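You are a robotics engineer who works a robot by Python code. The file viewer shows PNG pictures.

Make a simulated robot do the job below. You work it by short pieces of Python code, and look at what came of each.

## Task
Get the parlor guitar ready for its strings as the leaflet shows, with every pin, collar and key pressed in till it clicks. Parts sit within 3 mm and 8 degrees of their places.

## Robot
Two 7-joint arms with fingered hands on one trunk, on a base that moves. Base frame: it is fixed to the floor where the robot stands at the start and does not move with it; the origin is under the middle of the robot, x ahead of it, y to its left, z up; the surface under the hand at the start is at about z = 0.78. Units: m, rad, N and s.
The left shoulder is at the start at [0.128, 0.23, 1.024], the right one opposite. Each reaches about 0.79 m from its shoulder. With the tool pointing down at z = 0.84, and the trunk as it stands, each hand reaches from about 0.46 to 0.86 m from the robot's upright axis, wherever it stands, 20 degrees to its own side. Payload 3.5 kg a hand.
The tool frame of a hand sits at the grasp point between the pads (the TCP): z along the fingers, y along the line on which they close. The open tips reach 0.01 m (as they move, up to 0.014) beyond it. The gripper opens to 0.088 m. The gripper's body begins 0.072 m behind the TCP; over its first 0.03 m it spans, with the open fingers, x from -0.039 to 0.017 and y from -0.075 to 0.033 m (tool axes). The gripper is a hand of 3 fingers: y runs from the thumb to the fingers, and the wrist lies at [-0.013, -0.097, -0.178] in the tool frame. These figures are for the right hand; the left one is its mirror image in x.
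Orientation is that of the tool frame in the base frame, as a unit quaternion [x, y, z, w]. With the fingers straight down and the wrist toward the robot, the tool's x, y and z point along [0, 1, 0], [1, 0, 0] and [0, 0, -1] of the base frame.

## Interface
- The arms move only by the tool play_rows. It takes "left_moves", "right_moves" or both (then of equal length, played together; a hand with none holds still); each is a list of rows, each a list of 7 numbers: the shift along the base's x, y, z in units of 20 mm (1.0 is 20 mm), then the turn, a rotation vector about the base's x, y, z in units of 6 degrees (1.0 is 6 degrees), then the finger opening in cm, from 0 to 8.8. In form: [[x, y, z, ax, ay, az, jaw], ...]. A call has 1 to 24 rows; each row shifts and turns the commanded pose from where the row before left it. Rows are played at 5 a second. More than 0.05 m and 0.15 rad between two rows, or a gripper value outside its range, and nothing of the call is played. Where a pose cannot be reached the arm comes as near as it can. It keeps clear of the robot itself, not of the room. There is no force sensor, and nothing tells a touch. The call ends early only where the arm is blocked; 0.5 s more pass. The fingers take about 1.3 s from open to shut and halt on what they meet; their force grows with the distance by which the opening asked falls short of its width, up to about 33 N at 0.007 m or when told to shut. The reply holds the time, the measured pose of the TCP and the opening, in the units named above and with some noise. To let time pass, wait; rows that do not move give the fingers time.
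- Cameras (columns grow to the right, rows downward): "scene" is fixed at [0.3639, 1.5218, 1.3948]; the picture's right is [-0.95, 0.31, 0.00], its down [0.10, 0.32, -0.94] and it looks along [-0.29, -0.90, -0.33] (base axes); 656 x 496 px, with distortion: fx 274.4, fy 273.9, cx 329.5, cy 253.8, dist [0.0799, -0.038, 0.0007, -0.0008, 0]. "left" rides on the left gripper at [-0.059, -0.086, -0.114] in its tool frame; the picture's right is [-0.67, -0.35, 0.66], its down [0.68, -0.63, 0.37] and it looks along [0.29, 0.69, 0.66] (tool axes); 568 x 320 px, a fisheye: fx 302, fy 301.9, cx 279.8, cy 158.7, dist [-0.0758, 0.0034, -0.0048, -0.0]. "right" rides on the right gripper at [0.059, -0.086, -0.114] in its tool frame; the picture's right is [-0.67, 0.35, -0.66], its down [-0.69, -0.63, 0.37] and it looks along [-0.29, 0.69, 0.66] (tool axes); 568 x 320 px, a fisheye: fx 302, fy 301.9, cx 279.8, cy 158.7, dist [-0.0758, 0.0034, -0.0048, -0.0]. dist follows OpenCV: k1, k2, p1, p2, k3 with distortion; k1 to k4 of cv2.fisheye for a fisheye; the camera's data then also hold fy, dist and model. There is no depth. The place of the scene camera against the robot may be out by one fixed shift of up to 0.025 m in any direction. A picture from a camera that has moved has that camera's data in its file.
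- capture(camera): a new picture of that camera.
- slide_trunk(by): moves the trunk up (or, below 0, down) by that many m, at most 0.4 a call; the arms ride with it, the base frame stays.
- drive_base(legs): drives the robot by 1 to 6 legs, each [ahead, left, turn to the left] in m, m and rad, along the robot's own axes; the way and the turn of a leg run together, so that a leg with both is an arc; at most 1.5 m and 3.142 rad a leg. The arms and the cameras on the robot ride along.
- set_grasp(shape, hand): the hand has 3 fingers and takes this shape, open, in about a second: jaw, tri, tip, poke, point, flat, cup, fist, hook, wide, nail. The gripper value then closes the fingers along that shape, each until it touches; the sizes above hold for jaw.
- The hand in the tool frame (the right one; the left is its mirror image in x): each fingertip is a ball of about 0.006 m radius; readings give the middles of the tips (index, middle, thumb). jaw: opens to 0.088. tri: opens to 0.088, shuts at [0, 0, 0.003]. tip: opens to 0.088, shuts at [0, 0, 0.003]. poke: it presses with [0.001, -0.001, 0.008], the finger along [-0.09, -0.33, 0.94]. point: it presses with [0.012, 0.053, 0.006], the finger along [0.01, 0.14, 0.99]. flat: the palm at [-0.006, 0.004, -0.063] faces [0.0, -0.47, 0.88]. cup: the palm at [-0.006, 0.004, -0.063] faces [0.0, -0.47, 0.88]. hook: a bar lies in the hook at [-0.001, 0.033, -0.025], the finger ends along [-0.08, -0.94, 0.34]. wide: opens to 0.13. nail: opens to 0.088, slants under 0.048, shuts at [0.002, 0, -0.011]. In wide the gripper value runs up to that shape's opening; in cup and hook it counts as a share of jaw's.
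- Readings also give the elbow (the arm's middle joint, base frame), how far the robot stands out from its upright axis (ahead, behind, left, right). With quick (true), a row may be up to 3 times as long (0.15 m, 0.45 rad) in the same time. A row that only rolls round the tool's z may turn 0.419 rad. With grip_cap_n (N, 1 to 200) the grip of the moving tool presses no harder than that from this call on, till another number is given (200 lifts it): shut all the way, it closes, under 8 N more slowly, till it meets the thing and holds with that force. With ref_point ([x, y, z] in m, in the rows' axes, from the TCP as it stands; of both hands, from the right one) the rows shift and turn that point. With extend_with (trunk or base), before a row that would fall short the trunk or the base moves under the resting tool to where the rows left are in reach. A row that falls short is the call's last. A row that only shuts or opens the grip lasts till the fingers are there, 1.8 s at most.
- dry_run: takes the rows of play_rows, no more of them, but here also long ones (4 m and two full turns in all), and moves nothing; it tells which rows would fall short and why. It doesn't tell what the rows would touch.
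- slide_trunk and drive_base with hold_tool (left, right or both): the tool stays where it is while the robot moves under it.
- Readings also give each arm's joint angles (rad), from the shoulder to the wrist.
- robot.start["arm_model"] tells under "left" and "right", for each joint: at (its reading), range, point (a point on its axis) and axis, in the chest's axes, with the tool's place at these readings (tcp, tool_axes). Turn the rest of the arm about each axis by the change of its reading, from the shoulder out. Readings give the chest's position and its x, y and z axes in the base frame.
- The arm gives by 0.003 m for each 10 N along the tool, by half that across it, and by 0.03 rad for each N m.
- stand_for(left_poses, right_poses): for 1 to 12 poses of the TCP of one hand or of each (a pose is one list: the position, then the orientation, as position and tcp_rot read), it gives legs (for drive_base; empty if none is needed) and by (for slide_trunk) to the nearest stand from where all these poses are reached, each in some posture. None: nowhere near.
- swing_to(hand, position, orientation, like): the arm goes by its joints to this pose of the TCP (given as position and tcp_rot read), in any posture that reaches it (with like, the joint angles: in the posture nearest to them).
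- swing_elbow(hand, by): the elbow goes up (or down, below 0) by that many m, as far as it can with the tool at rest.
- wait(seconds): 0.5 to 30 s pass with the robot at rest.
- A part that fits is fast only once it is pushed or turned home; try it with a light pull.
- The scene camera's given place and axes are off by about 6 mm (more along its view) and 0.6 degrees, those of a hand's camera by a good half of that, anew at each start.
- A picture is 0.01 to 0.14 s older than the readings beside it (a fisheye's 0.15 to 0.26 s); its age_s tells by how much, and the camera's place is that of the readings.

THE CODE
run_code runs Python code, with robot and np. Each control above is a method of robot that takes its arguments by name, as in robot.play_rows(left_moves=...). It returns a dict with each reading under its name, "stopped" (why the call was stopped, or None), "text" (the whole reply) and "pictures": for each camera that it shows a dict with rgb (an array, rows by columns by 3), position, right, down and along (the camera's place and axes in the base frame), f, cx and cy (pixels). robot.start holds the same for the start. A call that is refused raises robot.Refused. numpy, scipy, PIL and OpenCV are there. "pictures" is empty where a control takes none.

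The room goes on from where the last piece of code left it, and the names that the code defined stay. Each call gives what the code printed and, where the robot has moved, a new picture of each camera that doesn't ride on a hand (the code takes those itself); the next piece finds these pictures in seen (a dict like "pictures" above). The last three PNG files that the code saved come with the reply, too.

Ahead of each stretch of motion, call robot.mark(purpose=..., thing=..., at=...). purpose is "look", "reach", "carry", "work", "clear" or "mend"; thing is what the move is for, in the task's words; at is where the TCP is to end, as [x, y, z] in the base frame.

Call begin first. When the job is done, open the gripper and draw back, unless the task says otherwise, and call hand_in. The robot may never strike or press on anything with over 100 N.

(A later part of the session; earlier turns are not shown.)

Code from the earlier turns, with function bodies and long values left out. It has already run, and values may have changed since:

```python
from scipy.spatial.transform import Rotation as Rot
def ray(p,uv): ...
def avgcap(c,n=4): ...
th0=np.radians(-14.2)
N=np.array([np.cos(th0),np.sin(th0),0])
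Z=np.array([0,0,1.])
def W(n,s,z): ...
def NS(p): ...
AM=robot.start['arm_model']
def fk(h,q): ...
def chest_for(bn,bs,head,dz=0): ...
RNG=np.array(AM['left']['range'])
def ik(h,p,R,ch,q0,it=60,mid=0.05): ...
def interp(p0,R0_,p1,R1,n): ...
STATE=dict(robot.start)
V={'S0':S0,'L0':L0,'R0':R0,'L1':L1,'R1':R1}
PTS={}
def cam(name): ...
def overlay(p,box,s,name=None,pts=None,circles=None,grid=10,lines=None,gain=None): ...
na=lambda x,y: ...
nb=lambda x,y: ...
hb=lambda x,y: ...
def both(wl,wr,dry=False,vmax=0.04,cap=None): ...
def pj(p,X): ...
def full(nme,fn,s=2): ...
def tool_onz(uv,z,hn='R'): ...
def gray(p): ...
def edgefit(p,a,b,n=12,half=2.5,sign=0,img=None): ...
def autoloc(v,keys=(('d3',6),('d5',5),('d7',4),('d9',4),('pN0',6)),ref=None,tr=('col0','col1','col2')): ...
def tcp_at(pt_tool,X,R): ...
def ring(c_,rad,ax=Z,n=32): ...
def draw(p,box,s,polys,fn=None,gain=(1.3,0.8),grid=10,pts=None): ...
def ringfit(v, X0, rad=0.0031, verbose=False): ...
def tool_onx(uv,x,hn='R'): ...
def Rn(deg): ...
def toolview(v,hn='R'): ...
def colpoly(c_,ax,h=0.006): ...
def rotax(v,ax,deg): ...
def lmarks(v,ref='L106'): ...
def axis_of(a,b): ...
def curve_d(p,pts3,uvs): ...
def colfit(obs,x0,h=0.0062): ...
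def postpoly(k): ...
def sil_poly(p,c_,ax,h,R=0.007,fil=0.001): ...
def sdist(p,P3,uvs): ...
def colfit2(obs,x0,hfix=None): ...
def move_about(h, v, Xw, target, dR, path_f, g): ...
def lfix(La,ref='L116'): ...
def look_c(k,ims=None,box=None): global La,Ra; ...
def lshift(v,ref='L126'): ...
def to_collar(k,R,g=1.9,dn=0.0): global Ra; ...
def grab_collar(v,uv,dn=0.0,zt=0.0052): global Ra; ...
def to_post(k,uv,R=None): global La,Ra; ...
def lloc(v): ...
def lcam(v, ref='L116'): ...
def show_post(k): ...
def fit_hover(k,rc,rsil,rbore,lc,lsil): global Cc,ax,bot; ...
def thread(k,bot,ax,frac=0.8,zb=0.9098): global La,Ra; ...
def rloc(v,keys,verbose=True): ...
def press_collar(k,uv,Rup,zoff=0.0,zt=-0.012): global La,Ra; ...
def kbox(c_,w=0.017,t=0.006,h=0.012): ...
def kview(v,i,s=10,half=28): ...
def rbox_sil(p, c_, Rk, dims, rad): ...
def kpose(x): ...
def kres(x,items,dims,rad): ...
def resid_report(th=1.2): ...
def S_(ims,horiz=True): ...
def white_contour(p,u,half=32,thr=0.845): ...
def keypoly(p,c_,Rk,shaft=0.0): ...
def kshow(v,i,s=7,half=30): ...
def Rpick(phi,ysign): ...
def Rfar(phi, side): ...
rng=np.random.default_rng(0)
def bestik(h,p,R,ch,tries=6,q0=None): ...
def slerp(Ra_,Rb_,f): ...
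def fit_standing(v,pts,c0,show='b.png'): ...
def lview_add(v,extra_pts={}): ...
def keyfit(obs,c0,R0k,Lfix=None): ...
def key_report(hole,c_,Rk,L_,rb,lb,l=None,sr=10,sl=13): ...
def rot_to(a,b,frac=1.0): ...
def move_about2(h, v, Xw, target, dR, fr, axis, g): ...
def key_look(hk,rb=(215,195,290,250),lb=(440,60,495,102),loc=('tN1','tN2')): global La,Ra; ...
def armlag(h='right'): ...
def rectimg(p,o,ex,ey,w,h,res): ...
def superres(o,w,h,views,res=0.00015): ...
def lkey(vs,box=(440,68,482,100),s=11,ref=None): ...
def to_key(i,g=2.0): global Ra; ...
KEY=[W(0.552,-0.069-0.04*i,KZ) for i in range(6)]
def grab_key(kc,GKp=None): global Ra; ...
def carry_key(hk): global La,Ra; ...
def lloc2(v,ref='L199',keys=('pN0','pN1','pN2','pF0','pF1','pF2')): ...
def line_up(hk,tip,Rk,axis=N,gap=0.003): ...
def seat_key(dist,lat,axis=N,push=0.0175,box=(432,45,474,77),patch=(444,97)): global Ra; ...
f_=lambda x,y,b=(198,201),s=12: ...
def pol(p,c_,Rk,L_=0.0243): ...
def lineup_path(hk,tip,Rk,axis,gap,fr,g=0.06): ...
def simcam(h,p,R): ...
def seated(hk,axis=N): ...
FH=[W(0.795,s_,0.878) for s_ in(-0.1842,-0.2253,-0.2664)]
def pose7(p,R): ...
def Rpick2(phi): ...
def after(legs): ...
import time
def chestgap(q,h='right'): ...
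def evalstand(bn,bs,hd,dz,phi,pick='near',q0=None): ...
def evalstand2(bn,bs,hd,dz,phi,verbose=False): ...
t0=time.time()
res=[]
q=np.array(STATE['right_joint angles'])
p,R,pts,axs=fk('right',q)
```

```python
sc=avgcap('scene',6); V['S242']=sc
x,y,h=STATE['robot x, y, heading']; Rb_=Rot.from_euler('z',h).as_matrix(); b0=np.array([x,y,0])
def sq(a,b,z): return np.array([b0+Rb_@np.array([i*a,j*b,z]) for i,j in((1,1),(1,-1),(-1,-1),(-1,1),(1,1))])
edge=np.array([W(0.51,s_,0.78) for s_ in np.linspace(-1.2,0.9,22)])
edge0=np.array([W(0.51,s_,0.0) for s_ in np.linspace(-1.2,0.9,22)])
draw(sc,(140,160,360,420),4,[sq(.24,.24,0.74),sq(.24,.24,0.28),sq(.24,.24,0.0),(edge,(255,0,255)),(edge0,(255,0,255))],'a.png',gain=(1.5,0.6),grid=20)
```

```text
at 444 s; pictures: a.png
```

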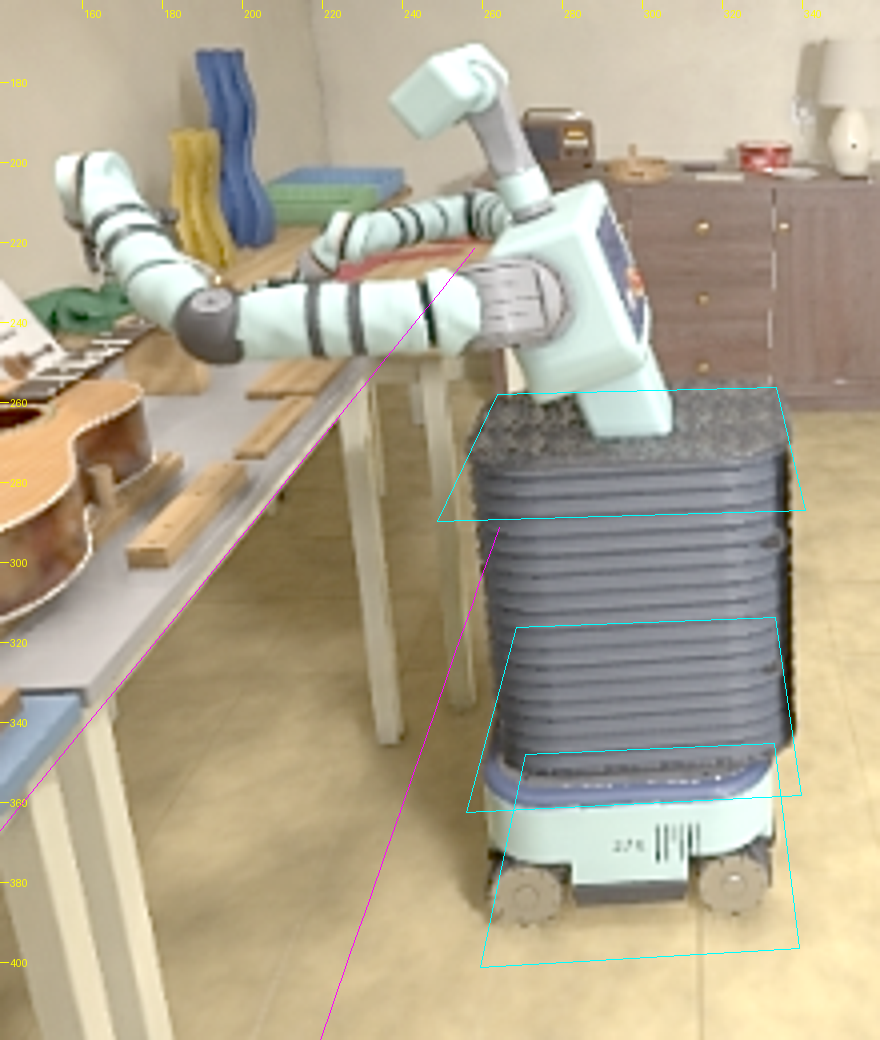

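```python
def bfk(h,Q):
    m=AM[h]; B=len(Q); R=np.tile(np.eye(3),(B,1,1)); t=np.zeros((B,3)); pts=[];axs=[]
    for i in range(7):
        ax=np.array(m['axis'][i],float); ax/=np.linalg.norm(ax); pt=np.array(m['point'][i])
        pts.append(R@pt+t); axs.append(R@ax)
        K=np.array([[0,-ax[2],ax[1]],[ax[2],0,-ax[0]],[-ax[1],ax[0],0]]); a=(Q[:,i]-m['at'][i])[:,None,None]
        Ri=np.eye(3)+np.sin(a)*K+(1-np.cos(a))*(K@K)
        t=t+np.einsum('bij,bj->bi',R,pt-Ri@pt); R=R@Ri
    return R@np.array(m['tcp'])+t,R@np.array(m['tool_axes']).T,np.stack(pts,1),np.stack(axs,1)
def bik(h,p,R,ch,Q,it=10,mid=0.15,free=3,lim=0.35):
    c0,C=ch; pl=C.T@(np.array(p)-c0); Rl=C.T@R; m=RNG.mean(1); hw=(RNG[:,1]-RNG[:,0])/2
    for i in range(it+1):
        pp,RR,pts,axs=bfk(h,Q)
        e=np.c_[pl-pp,0.2*Rot.from_matrix(Rl@RR.transpose(0,2,1)).as_rotvec()]
        if i==it: break
        J=np.concatenate([np.cross(axs,pp[:,None]-pts),0.2*axs],2).transpose(0,2,1)
        Ji=J.transpose(0,2,1)@np.linalg.inv(J@J.transpose(0,2,1)+1e-4*np.eye(6))
        mg=np.minimum(Q-RNG[:,0],RNG[:,1]-Q); g=-np.sign(Q-m)*np.exp(-mg/0.3)*mid*(i<it-free)
        dq=np.einsum('bij,bj->bi',Ji,e)+g-np.einsum('bij,bj->bi',Ji@J,g)
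        dq*=np.minimum(1,lim/np.abs(dq).max(1).clip(1e-9))[:,None]
        Q=np.clip(Q+dq,RNG[:,0],RNG[:,1])
    return Q,np.linalg.norm(e,axis=1),np.minimum(Q-RNG[:,0],RNG[:,1]-Q).min(1),c0+pts@C.T
def farseq(phi,pick):
    Rp=Rpick2(phi) if pick=='far' else Rpick(phi,-1); Rf=Rfar(phi,1)
    return [(FH[0]+N*0.045,Rf),(FH[0]+N*0.005,Rf),(FH[2]+N*0.045,Rf),(W(0.81,-0.28,0.96),Rf),(W(0.68,-0.27,0.96),slerp(Rf,Rp,0.5)),(KEY[5]+Z*0.07,Rp),(KEY[5],Rp),(KEY[3],Rp)]
def evalstand3(bn,bs,hd,dz,phi,pick='far',B=40):
    ch=chest_for(bn,bs,th0+np.radians(hd),dz); seq=farseq(phi,pick)
    Q=rng.uniform(RNG[:,0]+.3,RNG[:,1]-.3,(B,7)); Q,e,m,P=bik('right',*seq[0],ch,Q,it=40,free=6,lim=0.5)
    ok=e<1.5e-3
    if not ok.any(): return None
    Q=Q[ok]; M=[m[ok]]; H=[Q]; E=[P[ok][:,3]]; bad=np.zeros(len(Q),bool)
    for (p,R),(p1,R1_) in zip(seq[:-1],seq[1:]):
        mm=np.full(len(Q),9.)
        for pp,RR in interp(p,R,p1,R1_,3):
            Q0=Q; Q,e,m,P=bik('right',pp,RR,ch,Q,it=7); bad|=(e>3e-3); mm=np.minimum(mm,m)
        M.append(mm); H.append(Q); E.append(P[:,3]); bad|=P[:,3,2]<0.9
    sc=np.min(M,0)-bad*9; j=sc.argmax()
    if sc[j]<0: return None
    return sc[j],np.round([x[j] for x in M],2),[np.round(x[j],2) for x in H],[np.round(NS(x[j]),2) for x in E]
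t0=time.time(); res=[]
for phi in (35,50):
 for hd in (20,45,65,90):
  for bs in (-0.15,-0.3,-0.45,-0.6):
    for dz in (0,0.1):
        o=evalstand3(0.23,bs,hd,dz,phi)
        if o: res.append((round(o[0],2),phi,hd,bs,dz,o[1],o[2][0],o[3][0],o[2][-1],o[3][-1]))
print(time.time()-t0,len(res))
for x in sorted(res,key=lambda x:-x[0])[:24]: print(*x)
```

```text
8.1366446018219 22
0.24 50 65 -0.15 0.1 [0.56 0.48 0.55 0.46 0.31 0.29 0.32 0.24] [-0.49  2.   -0.89  1.3  -1.97 -1.9   0.82] [ 0.77 -0.23  1.18] [-0.18  2.02 -1.29  2.27 -2.23 -1.08 -2.17] [ 0.77 -0.24  1.19]
0.22 35 65 -0.6 0.1 [0.61 0.73 0.74 0.83 0.57 0.22 0.23 0.26] [ 1.08  0.98 -0.25  0.65 -1.98  2.06 -2.37] [ 0.77 -0.49  1.  ] [ 0.88  1.13 -0.78  1.96 -2.    0.77 -2.75] [ 0.77 -0.55  0.98]
0.18 35 65 -0.6 0 [0.69 0.74 0.78 0.79 0.65 0.18 0.18 0.27] [ 1.14  1.1  -0.22  0.82 -1.98  2.18 -2.22] [ 0.78 -0.5   0.93] [ 0.95  1.17 -0.57  2.08 -1.98  1.04 -2.71] [ 0.78 -0.54  0.91]
0.17 35 90 -0.3 0.1 [0.29 0.38 0.23 0.17 0.42 0.24 0.27 0.2 ] [ 2.46  2.12  2.28  0.89 -1.82 -2.22  0.95] [ 0.76 -0.21  1.14] [ 2.43  1.84  2.07  2.31 -1.6  -1.33 -2.63] [ 0.75 -0.15  1.19]
0.17 50 45 -0.6 0.1 [0.36 0.35 0.33 0.23 0.17 0.19 0.33 0.43] [ 1.73  0.62 -2.14  0.39 -2.45 -1.52  1.75] [ 0.74 -0.51  1.06] [ 1.92  0.62 -2.13  1.44 -2.31 -0.54 -1.07] [ 0.73 -0.49  1.12]
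0.15 35 65 -0.15 0.1 [0.16 0.21 0.15 0.32 0.44 0.28 0.31 0.2 ] [ 2.81  1.96  2.38  1.04 -0.55  2.01  2.75] [ 0.77 -0.25  1.16] [ 2.51  1.73  2.12  2.32  0.65  1.04 -0.14] [ 0.77 -0.2   1.21]
0.15 50 90 -0.3 0.1 [0.43 0.48 0.29 0.15 0.24 0.38 0.42 0.38] [ 2.41  2.06  2.13  1.1  -1.56 -2.14  0.89] [ 0.76 -0.2   1.15] [ 2.5   1.93  2.09  2.14 -1.84 -1.37 -2.22] [ 0.76 -0.17  1.17]
0.15 50 90 -0.6 0.1 [0.61 0.58 0.56 0.29 0.15 0.15 0.19 0.33] [ 0.54  1.9  -1.38  1.22 -2.25 -1.38  1.25] [ 0.76 -0.44  1.16] [ 0.66  1.87 -1.26  2.08 -2.11 -0.51 -1.62] [ 0.76 -0.43  1.16]
0.1 50 65 -0.6 0 [1.16 1.1  0.93 0.53 0.35 0.11 0.1  0.13] [ 1.    1.4  -0.57  1.2  -1.23  1.47 -1.7 ] [ 0.8  -0.58  0.97] [ 0.89  1.2  -0.6   1.98 -1.56  0.82 -2.87] [ 0.78 -0.56  0.91]
0.09 50 90 -0.6 0 [0.22 0.26 0.35 0.33 0.35 0.09 0.1  0.1 ] [ 2.36  1.4   2.35  1.27 -1.25 -2.01  1.28] [ 0.7  -0.33  1.13] [ 2.3   0.66  2.47  2.21 -0.66 -2.18 -1.18] [ 0.53 -0.2   1.13]
0.08 35 45 -0.45 0.1 [0.66 0.75 0.66 0.74 0.47 0.08 0.09 0.15] [ 1.19  0.92 -0.59  0.86 -1.77  2.01 -2.34] [ 0.77 -0.49  1.  ] [ 1.06  1.08 -1.06  2.13 -1.98  0.74 -2.78] [ 0.77 -0.55  0.99]
0.07 50 65 -0.15 0 [0.32 0.24 0.31 0.12 0.09 0.08 0.17 0.07] [-0.18  2.24 -1.34  1.4  -1.75 -2.19  0.95] [ 0.75 -0.2   1.14] [-0.13  2.41 -1.5   2.45 -2.2  -1.38 -2.08] [ 0.73 -0.18  1.18]
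0.06 50 90 -0.45 0.1 [0.56 0.48 0.51 0.37 0.19 0.06 0.1  0.19] [ 0.33  2.   -1.68  1.38 -1.83 -1.71  0.94] [ 0.75 -0.31  1.19] [ 0.12  2.04 -1.24  2.3  -1.77 -0.96 -2.03] [ 0.75 -0.3   1.2 ]
0.04 50 45 -0.15 0 [0.25 0.26 0.23 0.32 0.17 0.1  0.11 0.04] [2.2  0.93 2.32 1.47 0.05 2.5  2.17] [ 0.76 -0.16  1.12] [2.46 0.94 2.48 2.48 0.48 1.45 0.15] [ 0.74 -0.16  1.17]
0.03 35 45 -0.45 0 [0.65 0.7  0.71 0.7  0.56 0.04 0.03 0.11] [ 1.25  0.97 -0.41  1.   -1.94  2.22 -2.23] [ 0.78 -0.5   0.93] [ 1.07  1.08 -0.74  2.25 -1.96  1.07 -2.77] [ 0.77 -0.55  0.9 ]
0.03 50 90 -0.45 0 [0.43 0.45 0.37 0.13 0.15 0.03 0.05 0.08] [2.27 1.51 2.07 1.4  0.26 2.43 2.46] [ 0.72 -0.21  1.12] [2.44 1.17 2.25 2.42 0.69 1.82 0.17] [ 0.66 -0.14  1.16]
0.02 50 20 -0.3 0.1 [0.33 0.27 0.28 0.18 0.02 0.02 0.18 0.23] [ 1.9   0.77 -2.24  0.95 -2.53 -1.5   1.46] [ 0.74 -0.46  1.12] [ 1.99  0.77 -2.27  1.95 -2.43 -0.57 -1.36] [ 0.73 -0.45  1.15]
0.02 50 45 -0.15 0.1 [0.12 0.13 0.06 0.13 0.28 0.21 0.02 0.04] [1.84 0.85 2.44 1.38 0.28 2.52 2.07] [ 0.78 -0.14  1.12] [ 2.89  1.91  2.53  2.23 -0.27  0.71  1.36] [ 0.71 -0.41  1.18]
0.01 35 90 -0.6 0.1 [0.33 0.36 0.51 0.37 0.05 0.01 0.04 0.17] [ 0.31  1.7  -0.85  0.87 -2.54 -1.74  1.51] [ 0.77 -0.44  1.11] [ 0.76  1.94 -1.28  2.23 -1.58 -0.19 -2.41] [ 0.76 -0.44  1.18]
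0.01 50 65 -0.45 0.1 [0.13 0.02 0.06 0.09 0.12 0.01 0.05 0.18] [ 1.61  1.78 -2.08  1.45 -2.73 -1.19  1.32] [ 0.79 -0.48  1.16] [ 1.23  1.64 -1.7   2.24 -2.6  -0.27 -1.47] [ 0.8  -0.46  1.12]
0.0 35 45 -0.15 0.1 [0.11 0.14 0.05 0.13 0.33 0.02 0.06 0.  ] [ 1.81  0.83  2.45  1.21 -0.94 -2.58  0.89] [ 0.78 -0.14  1.11] [ 1.78  0.34  2.57  2.48 -0.74 -2.29 -2.33] [ 0.71 -0.02  1.06]
0.0 50 65 -0.3 0.1 [0.35 0.35 0.43 0.26 0.1  0.   0.05 0.11] [ 0.77  2.01 -1.55  1.52 -2.51 -1.43  1.08] [ 0.77 -0.39  1.19] [ 0.54  1.95 -1.45  2.4  -2.39 -0.58 -1.87] [ 0.77 -0.39  1.18]
at 444 s; pictures: none, as the robot has not moved
```

```python
t0=time.time(); res=[]
for phi,pick in ((35,'far'),(50,'far'),(45,'near'),(60,'near'),(75,'near')):
 for hd in (10,30,50,70,90):
  for bs in (-0.2,-0.35,-0.5,-0.65,-0.8):
    for bn,dz in ((0.23,0.03),(0.23,0.12),(0.23,0.22),(0.16,0.1)):
        o=evalstand3(bn,bs,hd,dz,phi,pick,B=30)
        if o: res.append((round(o[0],2),phi,pick,hd,bn,bs,dz,o[1],o[2][0],o[3][0],o[2][-1],o[3][-1]))
print(time.time()-t0,len(res))
for x in sorted(res,key=lambda x:-x[0])[:30]: print(*x)
```

```text
45.07649230957031 75
0.49 50 far 90 0.23 -0.65 0.22 [0.67 0.68 0.72 0.64 0.58 0.49 0.56 0.76] [ 0.88  1.43 -1.88  0.71 -2.02 -1.48  1.25] [ 0.75 -0.43  1.16] [ 0.9   1.45 -1.58  1.62 -2.08 -0.61 -1.64] [ 0.75 -0.42  1.17]
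0.48 50 far 50 0.23 -0.5 0.22 [0.62 0.64 0.56 0.48 0.57 0.53 0.6  0.66] [ 0.93  0.73 -0.26  0.8   2.24 -1.67  1.99] [ 0.73 -0.51  1.04] [ 0.47  0.25 -0.17  1.56  1.69 -1.53  0.24] [ 0.58 -0.55  0.93]
0.48 50 far 70 0.23 -0.2 0.22 [0.52 0.55 0.63 0.72 0.62 0.48 0.54 0.55] [-0.17  1.6  -0.94  1.07 -2.34 -1.65  0.86] [ 0.77 -0.29  1.2 ] [-0.04  1.6  -1.29  1.96 -2.3  -0.88 -2.13] [ 0.77 -0.29  1.2 ]
0.42 50 far 90 0.23 -0.35 0.22 [0.96 0.91 0.82 0.66 0.69 0.42 0.48 0.56] [-0.2   1.57 -1.27  1.03 -1.82 -1.77  0.82] [ 0.77 -0.27  1.2 ] [-0.04  1.59 -1.33  1.96 -1.86 -1.05 -2.2 ] [ 0.77 -0.25  1.19]
0.41 50 far 70 0.23 -0.65 0.22 [0.41 0.51 0.52 0.5  0.61 0.67 0.73 0.75] [ 0.97  0.87 -0.27  0.44  2.4  -1.59  1.84] [ 0.74 -0.5   1.08] [ 0.55  0.35  0.03  1.37  1.68 -1.37  0.2 ] [ 0.61 -0.56  0.94]
0.38 50 far 30 0.23 -0.35 0.22 [0.63 0.64 0.53 0.38 0.45 0.5  0.57 0.62] [ 1.07  0.56 -0.33  0.73  2.23 -1.89  1.98] [ 0.7  -0.47  1.04] [ 0.42  0.22 -0.27  1.65  1.8  -1.81  0.25] [ 0.52 -0.51  0.92]
0.35 50 far 70 0.23 -0.5 0.22 [0.74 0.7  0.59 0.42 0.48 0.35 0.42 0.49] [ 0.46  0.66  0.67  1.1   2.07 -2.12  2.25] [ 0.69 -0.47  0.99] [ 0.15  0.15  0.33  1.81  1.75 -1.77  0.26] [ 0.53 -0.52  0.92]
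0.34 50 far 90 0.23 -0.5 0.22 [0.56 0.6  0.71 0.62 0.49 0.34 0.41 0.57] [-0.1   1.58 -0.83  1.05 -2.31 -1.4   1.05] [ 0.77 -0.39  1.19] [ 0.1   1.56 -1.    1.9  -2.07 -0.64 -1.94] [ 0.77 -0.38  1.18]
0.31 50 far 90 0.23 -0.35 0.12 [0.42 0.43 0.38 0.38 0.45 0.31 0.36 0.37] [ 2.55  2.02  2.13  1.14 -1.68 -1.96  0.87] [ 0.76 -0.24  1.18] [ 2.59  1.94  2.19  2.13 -1.85 -1.2  -2.18] [ 0.76 -0.22  1.19]
0.29 50 far 50 0.23 -0.35 0.22 [0.64 0.66 0.47 0.29 0.35 0.32 0.39 0.56] [ 0.55  0.64  0.4   1.16  2.19 -2.22  2.26] [ 0.68 -0.45  0.99] [ 0.08  0.21  0.12  1.89  1.86 -1.9   0.24] [ 0.5  -0.5   0.92]
0.27 50 far 70 0.23 -0.35 0.22 [0.32 0.34 0.44 0.58 0.49 0.27 0.34 0.48] [ 0.31  1.65 -1.13  1.24 -2.54 -1.32  0.99] [ 0.79 -0.39  1.21] [ 0.44  1.54 -1.39  2.02 -2.31 -0.55 -2.  ] [ 0.79 -0.38  1.17]
0.27 50 far 90 0.23 -0.65 0.12 [0.6  0.49 0.56 0.38 0.29 0.27 0.32 0.47] [ 1.12  1.75 -1.91  1.05 -2.26 -1.37  1.31] [ 0.76 -0.46  1.15] [ 1.1   1.72 -1.65  1.91 -2.17 -0.5  -1.52] [ 0.76 -0.45  1.15]
0.27 45 near 70 0.23 -0.65 0.12 [0.65 0.7  0.63 0.71 0.27 0.35 0.43 0.41] [ 1.47  1.27 -1.85  0.77 -0.31  1.41 -2.35] [ 0.78 -0.5   1.1 ] [ 1.89  0.18 -2.15  0.87 -2.05  2.37 -0.04] [ 0.52 -0.31  1.09]
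0.26 35 far 70 0.23 -0.65 0.03 [0.54 0.7  0.83 0.91 0.64 0.26 0.27 0.27] [ 1.22  1.12 -0.42  0.58 -1.83  2.09 -2.32] [ 0.77 -0.49  0.98] [ 0.94  1.19 -0.63  1.95 -1.94  0.93 -2.74] [ 0.78 -0.55  0.94]
0.25 50 far 70 0.23 -0.2 0.12 [0.62 0.54 0.59 0.5  0.34 0.25 0.3  0.25] [ 0.6   1.95 -1.93  1.33 -2.07 -1.8   0.8 ] [ 0.77 -0.25  1.19] [ 0.13  1.94 -1.56  2.26 -2.18 -1.01 -2.19] [ 0.77 -0.25  1.19]
0.24 35 far 90 0.23 -0.35 0.22 [0.64 0.66 0.55 0.54 0.53 0.24 0.29 0.27] [-0.26  1.45 -0.89  0.77 -2.22 -1.91  1.  ] [ 0.77 -0.29  1.17] [-0.17  1.66 -1.21  2.15 -1.56 -0.89 -2.73] [ 0.77 -0.25  1.22]
0.24 50 far 90 0.16 -0.5 0.1 [0.57 0.61 0.65 0.5  0.25 0.24 0.34 0.44] [ 0.68  1.76 -2.    0.81 -1.68 -1.97  1.34] [ 0.7  -0.34  1.12] [ 0.27  2.03 -1.26  2.03 -1.97 -1.01 -1.62] [ 0.68 -0.35  1.2 ]
0.22 35 far 70 0.23 -0.2 0.22 [0.71 0.61 0.57 0.75 0.47 0.27 0.26 0.22] [ 0.52  1.57 -1.86  0.89 -2.12 -1.92  0.79] [ 0.79 -0.23  1.18] [ 0.16  1.68 -1.58  2.15 -1.85 -0.78 -2.78] [ 0.78 -0.27  1.21]
0.21 50 far 70 0.16 -0.2 0.1 [0.75 0.64 0.31 0.21 0.34 0.34 0.43 0.42] [-0.16  1.78 -1.01  0.87 -2.   -2.11  1.22] [ 0.71 -0.27  1.13] [-0.28  2.06 -1.12  2.09 -2.12 -1.28 -1.92] [ 0.7  -0.23  1.2 ]
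0.21 50 far 70 0.16 -0.35 0.1 [0.53 0.44 0.53 0.42 0.21 0.21 0.26 0.34] [ 0.95  1.83 -1.77  1.07 -2.33 -1.72  1.27] [ 0.72 -0.37  1.15] [ 0.61  1.99 -1.45  2.17 -2.43 -0.8  -1.55] [ 0.7  -0.39  1.19]
0.21 45 near 70 0.23 -0.65 0.03 [0.74 0.78 0.81 0.68 0.34 0.21 0.32 0.39] [ 1.66  1.44 -1.82  0.95 -0.47  1.42 -2.18] [ 0.79 -0.53  1.07] [ 2.13  0.3  -2.18  1.09 -1.96  2.44 -0.07] [ 0.53 -0.31  1.08]
0.18 35 far 70 0.23 -0.5 0.22 [0.37 0.4  0.33 0.19 0.34 0.18 0.25 0.43] [ 0.58  0.98  0.06  0.74  2.49 -2.02  1.9 ] [ 0.75 -0.45  1.06] [ 0.1   0.18  0.22  1.98  1.47 -1.64  0.25] [ 0.53 -0.54  0.92]
0.17 45 near 50 0.23 -0.5 0.03 [0.89 0.93 0.93 0.92 0.17 0.17 0.33 0.51] [ 1.05  0.95 -0.2   1.14 -1.95  1.97 -1.92] [ 0.77 -0.53  0.92] [ 2.23  0.14 -1.99  1.46 -1.93  2.34  0.24] [ 0.57 -0.26  1.1 ]
0.16 35 far 50 0.23 -0.5 0.12 [0.63 0.72 0.67 0.77 0.51 0.16 0.17 0.21] [ 1.2   0.9  -0.62  0.73 -1.74  1.96 -2.37] [ 0.77 -0.49  1.02] [ 1.07  1.05 -1.09  2.02 -1.99  0.67 -2.75] [ 0.77 -0.55  1.01]
0.16 60 near 70 0.23 -0.65 0.03 [0.84 0.86 0.72 0.54 0.24 0.16 0.27 0.19] [ 1.62  1.61 -1.73  1.3  -0.4   0.94 -1.81] [ 0.79 -0.58  1.08] [ 2.12  0.12 -2.38  0.98 -2.    2.56 -0.09] [ 0.48 -0.3   1.06]
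0.15 35 far 90 0.23 -0.35 0.12 [0.25 0.3  0.32 0.39 0.59 0.15 0.19 0.2 ] [ 2.71  2.1   2.14  0.91 -1.9  -2.08  0.96] [ 0.76 -0.25  1.15] [ 2.53  1.83  2.18  2.32 -1.55 -1.15 -2.63] [ 0.75 -0.19  1.21]
0.15 50 far 30 0.23 -0.5 0.03 [0.38 0.34 0.32 0.26 0.15 0.16 0.29 0.42] [ 1.95  0.57 -2.16  0.61 -2.48 -1.55  1.79] [ 0.73 -0.51  1.05] [ 2.15  0.57 -2.14  1.65 -2.34 -0.57 -0.99] [ 0.72 -0.5   1.11]
0.14 35 far 70 0.23 -0.2 0.12 [0.14 0.19 0.18 0.32 0.56 0.23 0.27 0.2 ] [ 2.83  2.01  2.35  1.04 -2.36 -1.94  0.92] [ 0.77 -0.26  1.17] [ 2.56  1.82  2.16  2.31 -1.87 -0.95 -2.74] [ 0.78 -0.23  1.21]
0.14 35 far 90 0.23 -0.5 0.22 [0.6  0.61 0.68 0.68 0.4  0.14 0.21 0.29] [ 0.64  1.48 -1.97  0.72 -1.81 -1.9   1.08] [ 0.76 -0.32  1.16] [ 0.65  1.68 -1.64  2.1  -1.38 -0.63 -2.69] [ 0.77 -0.33  1.22]
0.14 35 far 90 0.23 -0.65 0.12 [0.42 0.51 0.36 0.23 0.31 0.14 0.15 0.23] [ 0.53  1.45 -0.63  0.58 -0.96  1.87 -2.58] [ 0.76 -0.46  1.06] [ 0.02  1.47 -0.19  2.02 -1.68  0.39 -2.77] [ 0.77 -0.53  1.07]
at 444 s; pictures: none, as the robot has not moved
```

```python
QF=np.array([0.93,0.73,-0.26,0.8,2.24,-1.67,1.99])
def evalstand4(bn,bs,hd,dz,phi,B=10):
    ch=chest_for(bn,bs,th0+np.radians(hd),dz); Rp=Rpick2(phi); Rf=Rfar(phi,1)
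    seq=[(FH[0]+N*0.045,Rf),(FH[0]+N*0.005,Rf),(FH[2]+N*0.045,Rf),(W(0.83,-0.28,0.95),Rf),(W(0.69,-0.27,0.97),slerp(Rf,Rp,0.5)),(KEY[5]+Z*0.07,Rp),(KEY[5],Rp),(KEY[3],Rp)]
    Q=np.clip(QF+rng.normal(0,0.3,(B,7)),RNG[:,0]+.1,RNG[:,1]-.1); Q,e,m,P=bik('right',*seq[0],ch,Q,it=25,free=6)
    ok=(e<1.5e-3)&(Q[:,5]<0)&(Q[:,4]>0)
    if not ok.any(): return None
    Q=Q[ok]; M=[m[ok]]; H=[Q]; E=[P[ok][:,3]]; bad=np.zeros(len(Q),bool)
    for (p,R),(p1,R1_) in zip(seq[:-1],seq[1:]):
        mm=np.full(len(Q),9.)
        for pp,RR in interp(p,R,p1,R1_,3):
            Q,e,m,P=bik('right',pp,RR,ch,Q,it=7); bad|=(e>3e-3); mm=np.minimum(mm,m)
        M.append(mm); H.append(Q); E.append(P[:,3]); bad|=P[:,3,2]<0.89
    sc=np.min(M,0)-bad*9; j=sc.argmax()
    if sc[j]<0: return None
    return sc[j],np.round([x[j] for x in M],2),[np.round(x[j],2) for x in H],[np.round(NS(x[j]),2) for x in E]
t0=time.time(); res=[]
for phi in (38,45,55,65):
 for hd in (0,20,35,50,65):
  for bs in (-0.2,-0.3,-0.4,-0.5,-0.6):
    for bn,dz in ((0.225,0.08),(0.225,0.16),(0.225,0.24),(0.225,0.32)):
        o=evalstand4(bn,bs,hd,dz,phi)
        if o: res.append((round(o[0],2),phi,hd,bn,bs,dz,o[1],o[2][0],o[3][0],o[2][-1],o[3][-1]))
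print(time.time()-t0,len(res))
for phi in (38,45,55,65):
  for x in sorted([x for x in res if x[1]==phi],key=lambda x:-x[0])[:8]: print(*x)
```

```text
25.73960590362549 73
0.31 38 65 0.225 -0.5 0.24 [0.56 0.71 0.55 0.32 0.43 0.31 0.38 0.49] [ 0.78  0.77  0.37  0.6   2.09 -2.17  1.93] [ 0.73 -0.43  1.06] [ 0.19  0.15  0.18  1.83  1.49 -1.64  0.18] [ 0.53 -0.53  0.94]
0.25 38 50 0.225 -0.4 0.24 [0.59 0.58 0.45 0.25 0.36 0.29 0.36 0.54] [ 0.87  0.74 -0.02  0.66  2.27 -2.13  1.91] [ 0.73 -0.43  1.06] [ 0.16  0.18  0.01  1.88  1.55 -1.73  0.16] [ 0.5  -0.52  0.94]
0.18 38 35 0.225 -0.3 0.24 [0.41 0.53 0.46 0.18 0.28 0.32 0.39 0.56] [ 1.08  0.57  0.04  0.45  2.09 -2.31  1.85] [ 0.71 -0.38  1.07] [ 0.17  0.21 -0.1   1.89  1.66 -1.88  0.13] [ 0.47 -0.49  0.94]
0.16 38 65 0.225 -0.4 0.24 [0.46 0.47 0.34 0.16 0.27 0.21 0.28 0.43] [ 0.42  0.88  0.31  0.88  2.4  -2.16  1.96] [ 0.73 -0.43  1.05] [-0.06  0.1   0.31  2.01  1.64 -1.77  0.09] [ 0.49 -0.5   0.95]
0.09 38 50 0.225 -0.3 0.24 [0.45 0.45 0.3  0.09 0.2  0.23 0.3  0.46] [ 0.6   0.83  0.14  0.87  2.41 -2.28  1.98] [ 0.71 -0.41  1.05] [-0.08  0.17  0.18  2.02  1.72 -1.88  0.06] [ 0.46 -0.48  0.95]
0.01 38 65 0.225 -0.3 0.24 [0.33 0.33 0.2  0.01 0.13 0.23 0.3  0.39] [ 0.18  0.91  0.44  0.94  2.54 -2.27  1.92] [ 0.71 -0.4   1.05] [-0.29  0.05  0.46  2.08  1.83 -1.89 -0.06] [ 0.44 -0.46  0.98]
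0.0 38 35 0.225 -0.2 0.24 [0.34 0.34 0.25 0.   0.11 0.31 0.37 0.52] [ 0.88  0.83 -0.28  0.66  2.53 -2.29  1.82] [ 0.71 -0.37  1.07] [-0.03  0.32  0.06  1.99  1.86 -1.97  0.02] [ 0.44 -0.46  0.96]
0.42 45 50 0.225 -0.3 0.32 [0.45 0.62 0.44 0.42 0.44 0.42 0.43 0.47] [ 0.73  0.64  0.54  0.48  1.84 -2.19  1.66] [ 0.71 -0.36  1.11] [ 0.03  0.1   0.25  1.62  1.72 -1.87 -0.2 ] [ 0.46 -0.44  1.02]
0.39 45 65 0.225 -0.5 0.24 [0.69 0.69 0.55 0.4  0.48 0.39 0.46 0.52] [ 0.62  0.78  0.29  0.82  2.17 -1.96  2.  ] [ 0.72 -0.47  1.04] [ 0.22  0.17  0.2   1.74  1.62 -1.67  0.18] [ 0.53 -0.53  0.94]
0.38 45 65 0.225 -0.4 0.32 [0.49 0.55 0.53 0.39 0.47 0.38 0.39 0.45] [ 0.52  0.83  0.13  0.52  2.34 -1.89  1.59] [ 0.72 -0.4   1.12] [ 0.03  0.1   0.33  1.61  1.69 -1.68 -0.19] [ 0.49 -0.48  1.02]
0.34 45 50 0.225 -0.4 0.24 [0.65 0.65 0.51 0.34 0.41 0.37 0.44 0.57] [ 0.74  0.72  0.08  0.86  2.21 -2.02  2.01] [ 0.71 -0.46  1.04] [ 0.19  0.18  0.04  1.79  1.68 -1.77  0.17] [ 0.51 -0.51  0.94]
0.3 45 50 0.225 -0.5 0.24 [0.3  0.56 0.53 0.44 0.54 0.54 0.61 0.63] [ 1.14  0.66 -0.36  0.33  2.33 -1.8   1.74] [ 0.73 -0.45  1.09] [ 0.46  0.23 -0.16  1.55  1.59 -1.51  0.18] [ 0.56 -0.55  0.94]
0.29 45 65 0.225 -0.3 0.32 [0.56 0.58 0.37 0.29 0.34 0.33 0.34 0.39] [ 0.32  0.81  0.46  0.6   2.28 -2.11  1.62] [ 0.71 -0.36  1.11] [-0.15  0.03  0.5   1.68  1.83 -1.89 -0.28] [ 0.46 -0.42  1.04]
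0.26 45 35 0.225 -0.3 0.24 [0.63 0.61 0.47 0.26 0.32 0.4  0.47 0.64] [ 0.93  0.64 -0.11  0.72  2.24 -2.12  1.95] [ 0.7  -0.42  1.05] [ 0.21  0.23 -0.09  1.8   1.79 -1.91  0.16] [ 0.48 -0.49  0.94]
0.24 45 65 0.225 -0.4 0.24 [0.51 0.53 0.4  0.24 0.32 0.29 0.37 0.46] [ 0.32  0.84  0.37  1.02  2.35 -2.01  2.  ] [ 0.71 -0.46  1.04] [-0.03  0.12  0.33  1.92  1.77 -1.82  0.12] [ 0.49 -0.5   0.95]
0.62 55 65 0.225 -0.6 0.24 [0.67 0.79 0.7  0.62 0.68 0.67 0.64 0.65] [ 0.81  0.76  0.05  0.7   2.08 -1.58  1.97] [ 0.72 -0.52  1.05] [ 0.52  0.25  0.08  1.31  1.75 -1.49  0.13] [ 0.58 -0.54  0.95]
0.6 55 50 0.225 -0.5 0.24 [0.77 0.85 0.72 0.6  0.65 0.63 0.62 0.6 ] [ 0.87  0.62 -0.02  0.81  2.02 -1.68  2.03] [ 0.71 -0.51  1.04] [ 0.49  0.19 -0.09  1.4   1.76 -1.6   0.15] [ 0.56 -0.53  0.94]
0.56 55 35 0.225 -0.4 0.24 [0.7  0.82 0.72 0.57 0.59 0.62 0.61 0.56] [ 1.    0.49 -0.07  0.73  1.98 -1.83  2.  ] [ 0.69 -0.48  1.04] [ 0.48  0.16 -0.2   1.44  1.81 -1.77  0.17] [ 0.53 -0.51  0.94]
0.56 55 50 0.225 -0.4 0.32 [0.6  0.73 0.69 0.58 0.61 0.56 0.56 0.56] [ 0.73  0.65  0.04  0.64  2.09 -1.71  1.73] [ 0.7  -0.45  1.1 ] [ 0.3   0.16  0.07  1.31  1.79 -1.71 -0.13] [ 0.53 -0.48  1.02]
0.56 55 65 0.225 -0.5 0.32 [0.56 0.65 0.61 0.56 0.62 0.56 0.56 0.58] [ 0.62  0.77  0.03  0.59  2.24 -1.56  1.68] [ 0.71 -0.46  1.11] [ 0.32  0.19  0.2   1.26  1.79 -1.56 -0.15] [ 0.55 -0.5   1.02]
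0.49 55 65 0.225 -0.5 0.24 [0.7  0.72 0.59 0.49 0.55 0.51 0.56 0.58] [ 0.46  0.8   0.24  1.05  2.16 -1.67  2.06] [ 0.71 -0.51  1.03] [ 0.25  0.21  0.21  1.61  1.81 -1.68  0.18] [ 0.55 -0.52  0.94]
0.46 55 65 0.225 -0.4 0.32 [0.56 0.59 0.53 0.46 0.5  0.46 0.47 0.51] [ 0.32  0.8   0.2   0.83  2.31 -1.66  1.7 ] [ 0.7  -0.45  1.1 ] [ 0.09  0.13  0.35  1.45  1.87 -1.77 -0.15] [ 0.51 -0.47  1.02]
0.45 55 50 0.225 -0.3 0.32 [0.76 0.8  0.68 0.48 0.45 0.5  0.53 0.55] [ 0.52  0.65  0.35  0.79  2.06 -1.96  1.79] [ 0.68 -0.41  1.09] [ 0.09  0.16  0.23  1.46  1.9  -1.93 -0.13] [ 0.49 -0.44  1.02]
0.68 65 65 0.225 -0.6 0.24 [0.81 0.79 0.73 0.69 0.73 0.75 0.7  0.68] [ 0.64  0.8  -0.03  0.98  2.06 -1.28  2.1 ] [ 0.72 -0.56  1.04] [ 0.56  0.28  0.06  1.15  1.96 -1.51  0.07] [ 0.59 -0.53  0.96]
0.64 65 50 0.225 -0.5 0.24 [0.81 0.79 0.71 0.66 0.68 0.7  0.7  0.64] [ 0.74  0.73 -0.2   1.05  2.05 -1.34  2.11] [ 0.71 -0.55  1.03] [ 0.54  0.24 -0.13  1.25  1.97 -1.59  0.11] [ 0.58 -0.53  0.95]
0.62 65 65 0.225 -0.5 0.32 [0.65 0.69 0.62 0.62 0.63 0.62 0.62 0.62] [ 0.44  0.77  0.02  0.89  2.21 -1.28  1.79] [ 0.7  -0.51  1.1 ] [ 0.39  0.22  0.21  1.05  1.98 -1.65 -0.17] [ 0.57 -0.48  1.02]
0.6 65 35 0.225 -0.4 0.24 [0.83 0.8  0.71 0.63 0.6  0.61 0.68 0.6 ] [ 0.86  0.59 -0.25  1.    2.03 -1.51  2.1 ] [ 0.68 -0.52  1.03] [ 0.54  0.2  -0.24  1.28  2.   -1.76  0.15] [ 0.55 -0.51  0.95]
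0.59 65 50 0.225 -0.4 0.32 [0.79 0.82 0.7  0.64 0.59 0.6  0.62 0.59] [ 0.56  0.66  0.02  0.91  2.07 -1.47  1.84] [ 0.68 -0.49  1.09] [ 0.37  0.19  0.07  1.11  1.97 -1.78 -0.13] [ 0.55 -0.47  1.02]
0.59 65 65 0.225 -0.5 0.24 [0.77 0.79 0.65 0.59 0.59 0.61 0.63 0.64] [ 0.33  0.81  0.2   1.24  2.09 -1.38  2.13] [ 0.7  -0.55  1.03] [ 0.28  0.25  0.19  1.46  2.   -1.69  0.16] [ 0.56 -0.52  0.94]
0.56 65 50 0.225 -0.6 0.16 [0.59 0.63 0.58 0.56 0.62 0.72 0.81 0.71] [ 1.12  0.83 -0.68  0.95  2.27 -1.14  2.19] [ 0.75 -0.59  1.03] [ 0.84  0.3  -0.35  1.17  2.03 -1.38  0.24] [ 0.63 -0.56  0.91]
0.55 65 50 0.225 -0.5 0.32 [0.55 0.65 0.63 0.65 0.68 0.7  0.65 0.57] [ 0.88  0.64 -0.4   0.59  2.27 -1.26  1.71] [ 0.71 -0.5   1.12] [ 0.68  0.17 -0.09  0.74  2.   -1.56 -0.27] [ 0.58 -0.48  1.04]
at 444 s; pictures: none, as the robot has not moved
```

```python
print({k:np.round(NS(v),4).tolist() for k,v in PTS.items() if NS(v)[1]>0.3})
print([k for k in V if 85<=int(''.join(c for c in k if c.isdigit()))<=104])
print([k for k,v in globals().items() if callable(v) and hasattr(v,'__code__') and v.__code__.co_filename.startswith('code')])
ims=[]
for v in ['R92','R93','R94']:
    if v in V:
        p=cam(v); u=pj(p,PTS['h2']); ims.append(overlay(p,(int(u[0])-50,int(u[1])-45,int(u[0])+50,int(u[1])+45),5,None,gain=(1.5,0.7)))
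if ims: S_(ims).save('a.png')
```

```text
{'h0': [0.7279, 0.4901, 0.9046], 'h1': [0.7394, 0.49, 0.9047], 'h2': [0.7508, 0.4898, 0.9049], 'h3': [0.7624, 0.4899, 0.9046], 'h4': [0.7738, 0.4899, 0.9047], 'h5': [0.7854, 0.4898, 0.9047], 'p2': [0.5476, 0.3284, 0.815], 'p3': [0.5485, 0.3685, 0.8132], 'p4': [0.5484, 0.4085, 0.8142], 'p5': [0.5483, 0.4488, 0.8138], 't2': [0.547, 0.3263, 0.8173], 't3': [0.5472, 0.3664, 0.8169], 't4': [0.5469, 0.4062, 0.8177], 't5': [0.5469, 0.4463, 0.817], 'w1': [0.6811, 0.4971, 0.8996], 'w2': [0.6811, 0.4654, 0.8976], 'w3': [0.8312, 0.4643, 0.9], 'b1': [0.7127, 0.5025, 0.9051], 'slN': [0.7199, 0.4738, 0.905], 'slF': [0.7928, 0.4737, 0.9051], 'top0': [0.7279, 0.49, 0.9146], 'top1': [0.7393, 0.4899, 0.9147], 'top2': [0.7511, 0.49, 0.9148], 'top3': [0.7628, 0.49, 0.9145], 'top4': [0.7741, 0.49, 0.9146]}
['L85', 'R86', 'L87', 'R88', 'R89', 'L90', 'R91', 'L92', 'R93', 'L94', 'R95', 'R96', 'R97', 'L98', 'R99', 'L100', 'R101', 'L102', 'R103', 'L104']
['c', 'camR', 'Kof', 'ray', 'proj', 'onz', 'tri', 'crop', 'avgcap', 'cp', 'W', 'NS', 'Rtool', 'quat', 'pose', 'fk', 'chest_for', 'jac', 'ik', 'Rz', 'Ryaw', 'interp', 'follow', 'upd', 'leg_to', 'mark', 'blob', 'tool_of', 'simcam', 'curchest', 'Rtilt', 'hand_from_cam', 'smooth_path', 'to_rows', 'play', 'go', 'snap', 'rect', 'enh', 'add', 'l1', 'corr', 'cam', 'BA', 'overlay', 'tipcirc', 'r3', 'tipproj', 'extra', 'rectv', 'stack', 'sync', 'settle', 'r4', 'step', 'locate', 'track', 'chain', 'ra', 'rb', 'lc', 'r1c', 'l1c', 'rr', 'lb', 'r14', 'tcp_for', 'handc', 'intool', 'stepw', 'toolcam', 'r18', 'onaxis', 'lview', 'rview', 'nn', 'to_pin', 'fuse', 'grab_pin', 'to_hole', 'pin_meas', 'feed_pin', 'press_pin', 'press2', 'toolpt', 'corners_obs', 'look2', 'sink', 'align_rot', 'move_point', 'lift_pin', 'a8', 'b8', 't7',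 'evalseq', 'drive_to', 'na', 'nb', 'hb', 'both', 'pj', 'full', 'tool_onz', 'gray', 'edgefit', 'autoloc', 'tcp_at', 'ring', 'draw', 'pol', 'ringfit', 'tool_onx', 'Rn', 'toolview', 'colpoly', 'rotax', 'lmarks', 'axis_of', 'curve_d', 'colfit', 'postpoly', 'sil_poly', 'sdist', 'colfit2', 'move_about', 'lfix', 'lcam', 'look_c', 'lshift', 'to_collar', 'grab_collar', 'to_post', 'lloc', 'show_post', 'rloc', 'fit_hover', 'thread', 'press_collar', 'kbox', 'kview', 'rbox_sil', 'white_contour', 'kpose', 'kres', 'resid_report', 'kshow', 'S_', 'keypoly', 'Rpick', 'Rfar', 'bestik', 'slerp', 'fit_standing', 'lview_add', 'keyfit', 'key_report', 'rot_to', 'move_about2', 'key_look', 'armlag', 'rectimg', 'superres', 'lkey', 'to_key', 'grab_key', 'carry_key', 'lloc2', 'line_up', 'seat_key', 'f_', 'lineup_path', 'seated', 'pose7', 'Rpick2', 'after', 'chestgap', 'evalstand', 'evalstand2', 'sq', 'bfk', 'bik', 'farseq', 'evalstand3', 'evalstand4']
at 444 s; pictures: a.png
```

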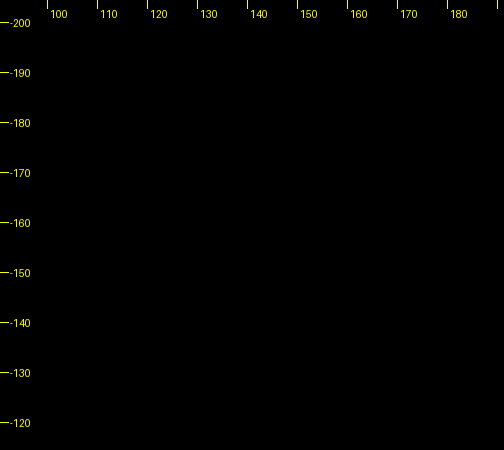

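```python
for k in V:
    if k[0] in 'LR' and k[1:].isdigit() and 76<=int(k[1:])<=90:
        p=cam(k); print(k,np.round(NS(p['position']),3),np.round(pj(p,PTS['top2'])),end=' | ')
print()
```

```text
R76 [0.696 0.408 1.038] [227. 174.] | R77 [0.495 0.354 0.946] [503. 295.] | L78 [0.533 0.546 1.232] [412. 109.] | R79 [0.493 0.354 0.965] [485. 302.] | R80 [0.706 0.423 1.056] [190. 197.] | L81 [0.533 0.546 1.232] [411. 109.] | R82 [0.69  0.413 1.032] [193. 189.] | L83 [0.532 0.546 1.232] [411. 109.] | R84 [0.689 0.414 1.022] [206. 186.] | L85 [0.532 0.546 1.232] [411. 109.] | R86 [0.709 0.409 1.054] [194. 173.] | L87 [0.532 0.546 1.232] [411. 109.] | R88 [0.706 0.406 1.037] [212. 164.] | R89 [0.688 0.403 1.082] [197. 182.] | L90 [0.532 0.546 1.232] [411. 109.] | 
at 444 s; pictures: none, as the robot has not moved
```

```python
p=cam('R89'); u=pj(p,PTS['top2'])
PINS=[np.r_[PTS['h%d'%j][:2],0.9146] for j in range(6)]
pl=[ring(x-Z*0.0035,0.0035,Z) for x in PINS]+[np.array([PTS['slN'],PTS['slF']])]
draw(p,(int(u[0])-60,int(u[1])-60,int(u[0])+70,int(u[1])+60),7,pl,'a.png',gain=(1.3,0.8))
p=cam('R77'); 
for k in V:
    if k[0] in 'LR' and k[1:].isdigit() and 10<=int(k[1:])<=76 and 'p5' in PTS:
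        p=cam(k); u=pj(p,PTS['p5']); d=np.linalg.norm(p['position']-PTS['p5'])
        if 20<u[0]<548 and 20<u[1]<300 and d<0.19 and (PTS['p5']-p['position'])@p['along']>0: print(k,np.round(u),round(d,3),end=' | ')
```

```text
R66 [284. 158.] 0.184 |
at 444 s; pictures: a.png
```

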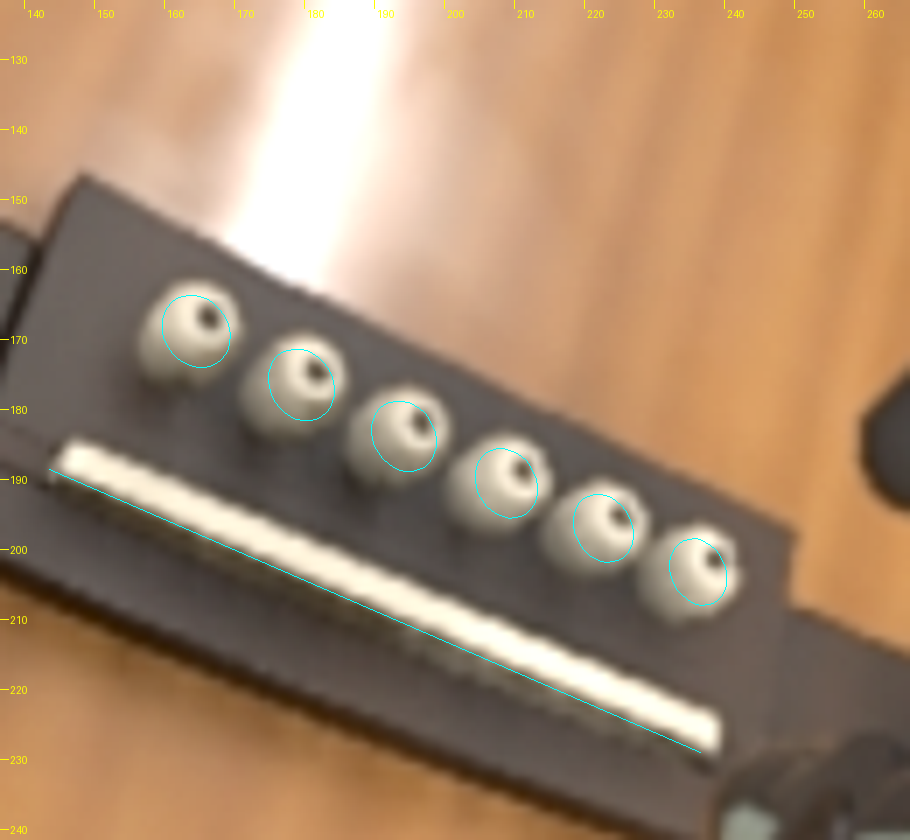

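```python
p=cam('R89')
for uv in [(147,186.3),(190,204.5),(237,225.3)]:
    o=p['position']; d=ray(p,uv); t=(0.4738-NS(o)[1])/NS(d)[1]; print('saddle top',np.round(NS(o+t*d),4))
QF=np.array([1.14,1.1,-0.22,0.82,-1.98,2.18,-2.22])
def evalstand5(bn,bs,hd,dz,phi,B=10,pit=0):
    ch=chest_for(bn,bs,th0+np.radians(hd),dz); P_=Rot.from_euler('x',-np.radians(pit)).as_matrix(); Rp=Rpick2(phi)@P_; Rf=Rfar(phi,1)@P_
    seq=[(FH[0]+N*0.036,Rf),(FH[0]+N*0.005,Rf),(FH[2]+N*0.036,Rf),(W(0.82,-0.28,0.94),Rf),(W(0.69,-0.27,0.96),slerp(Rf,Rp,0.5)),(KEY[5]+Z*0.06,Rp),(KEY[5],Rp),(KEY[3],Rp)]
    Q=np.clip(QF+rng.normal(0,0.25,(B,7)),RNG[:,0]+.1,RNG[:,1]-.1); Q,e,m,P=bik('right',*seq[0],ch,Q,it=25,free=6,mid=0.08)
    ok=(e<1.5e-3)&(Q[:,5]>0)&(Q[:,6]<0)
    if not ok.any(): return None
    Q=Q[ok]; M=[m[ok]]; H=[Q]; E=[P[ok][:,3]]; bad=np.zeros(len(Q),bool)
    for (p,R),(p1,R1_) in zip(seq[:-1],seq[1:]):
        mm=np.full(len(Q),9.)
        for pp,RR in interp(p,R,p1,R1_,3):
            Q,e,m,P=bik('right',pp,RR,ch,Q,it=7,mid=0.08); bad|=(e>3e-3); mm=np.minimum(mm,m)
        M.append(mm); H.append(Q); E.append(P[:,3]); bad|=P[:,3,2]<0.9
    sc=np.min(M,0)-bad*9; j=sc.argmax()
    if sc[j]<0: return None
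    return sc[j],np.round([x[j] for x in M],2),[np.round(x[j],2) for x in H],[np.round(NS(x[j]),2) for x in E]
t0=time.time(); res=[]
for phi in (30,36):
 for hd in (40,55,70,85):
  for bs in (-0.45,-0.52,-0.59,-0.66,-0.73):
    for bn,dz in ((0.22,0.0),(0.22,0.07),(0.22,0.14)):
        o=evalstand5(bn,bs,hd,dz,phi)
        if o: res.append((round(o[0],2),phi,hd,bn,bs,dz,o[1],o[2][0],o[3][0],o[2][-2],o[3][-2]))
print(time.time()-t0,len(res))
for phi in (30,36):
  for x in sorted([x for x in res if x[1]==phi],key=lambda x:-x[0])[:14]: print(*x)
```

```text
Traceback (most recent call last):
  File "code246", line 3, in <module>
    o=p['position']; d=ray(p,uv); t=(0.4738-NS(o)[1])/NS(d)[1]; print('saddle top',np.round(NS(o+t*d),4))
                                                      ~~~~~^^^
IndexError: index 1 is out of bounds for axis 0 with size 1
at 444 s; pictures: none, as the robot has not moved
```

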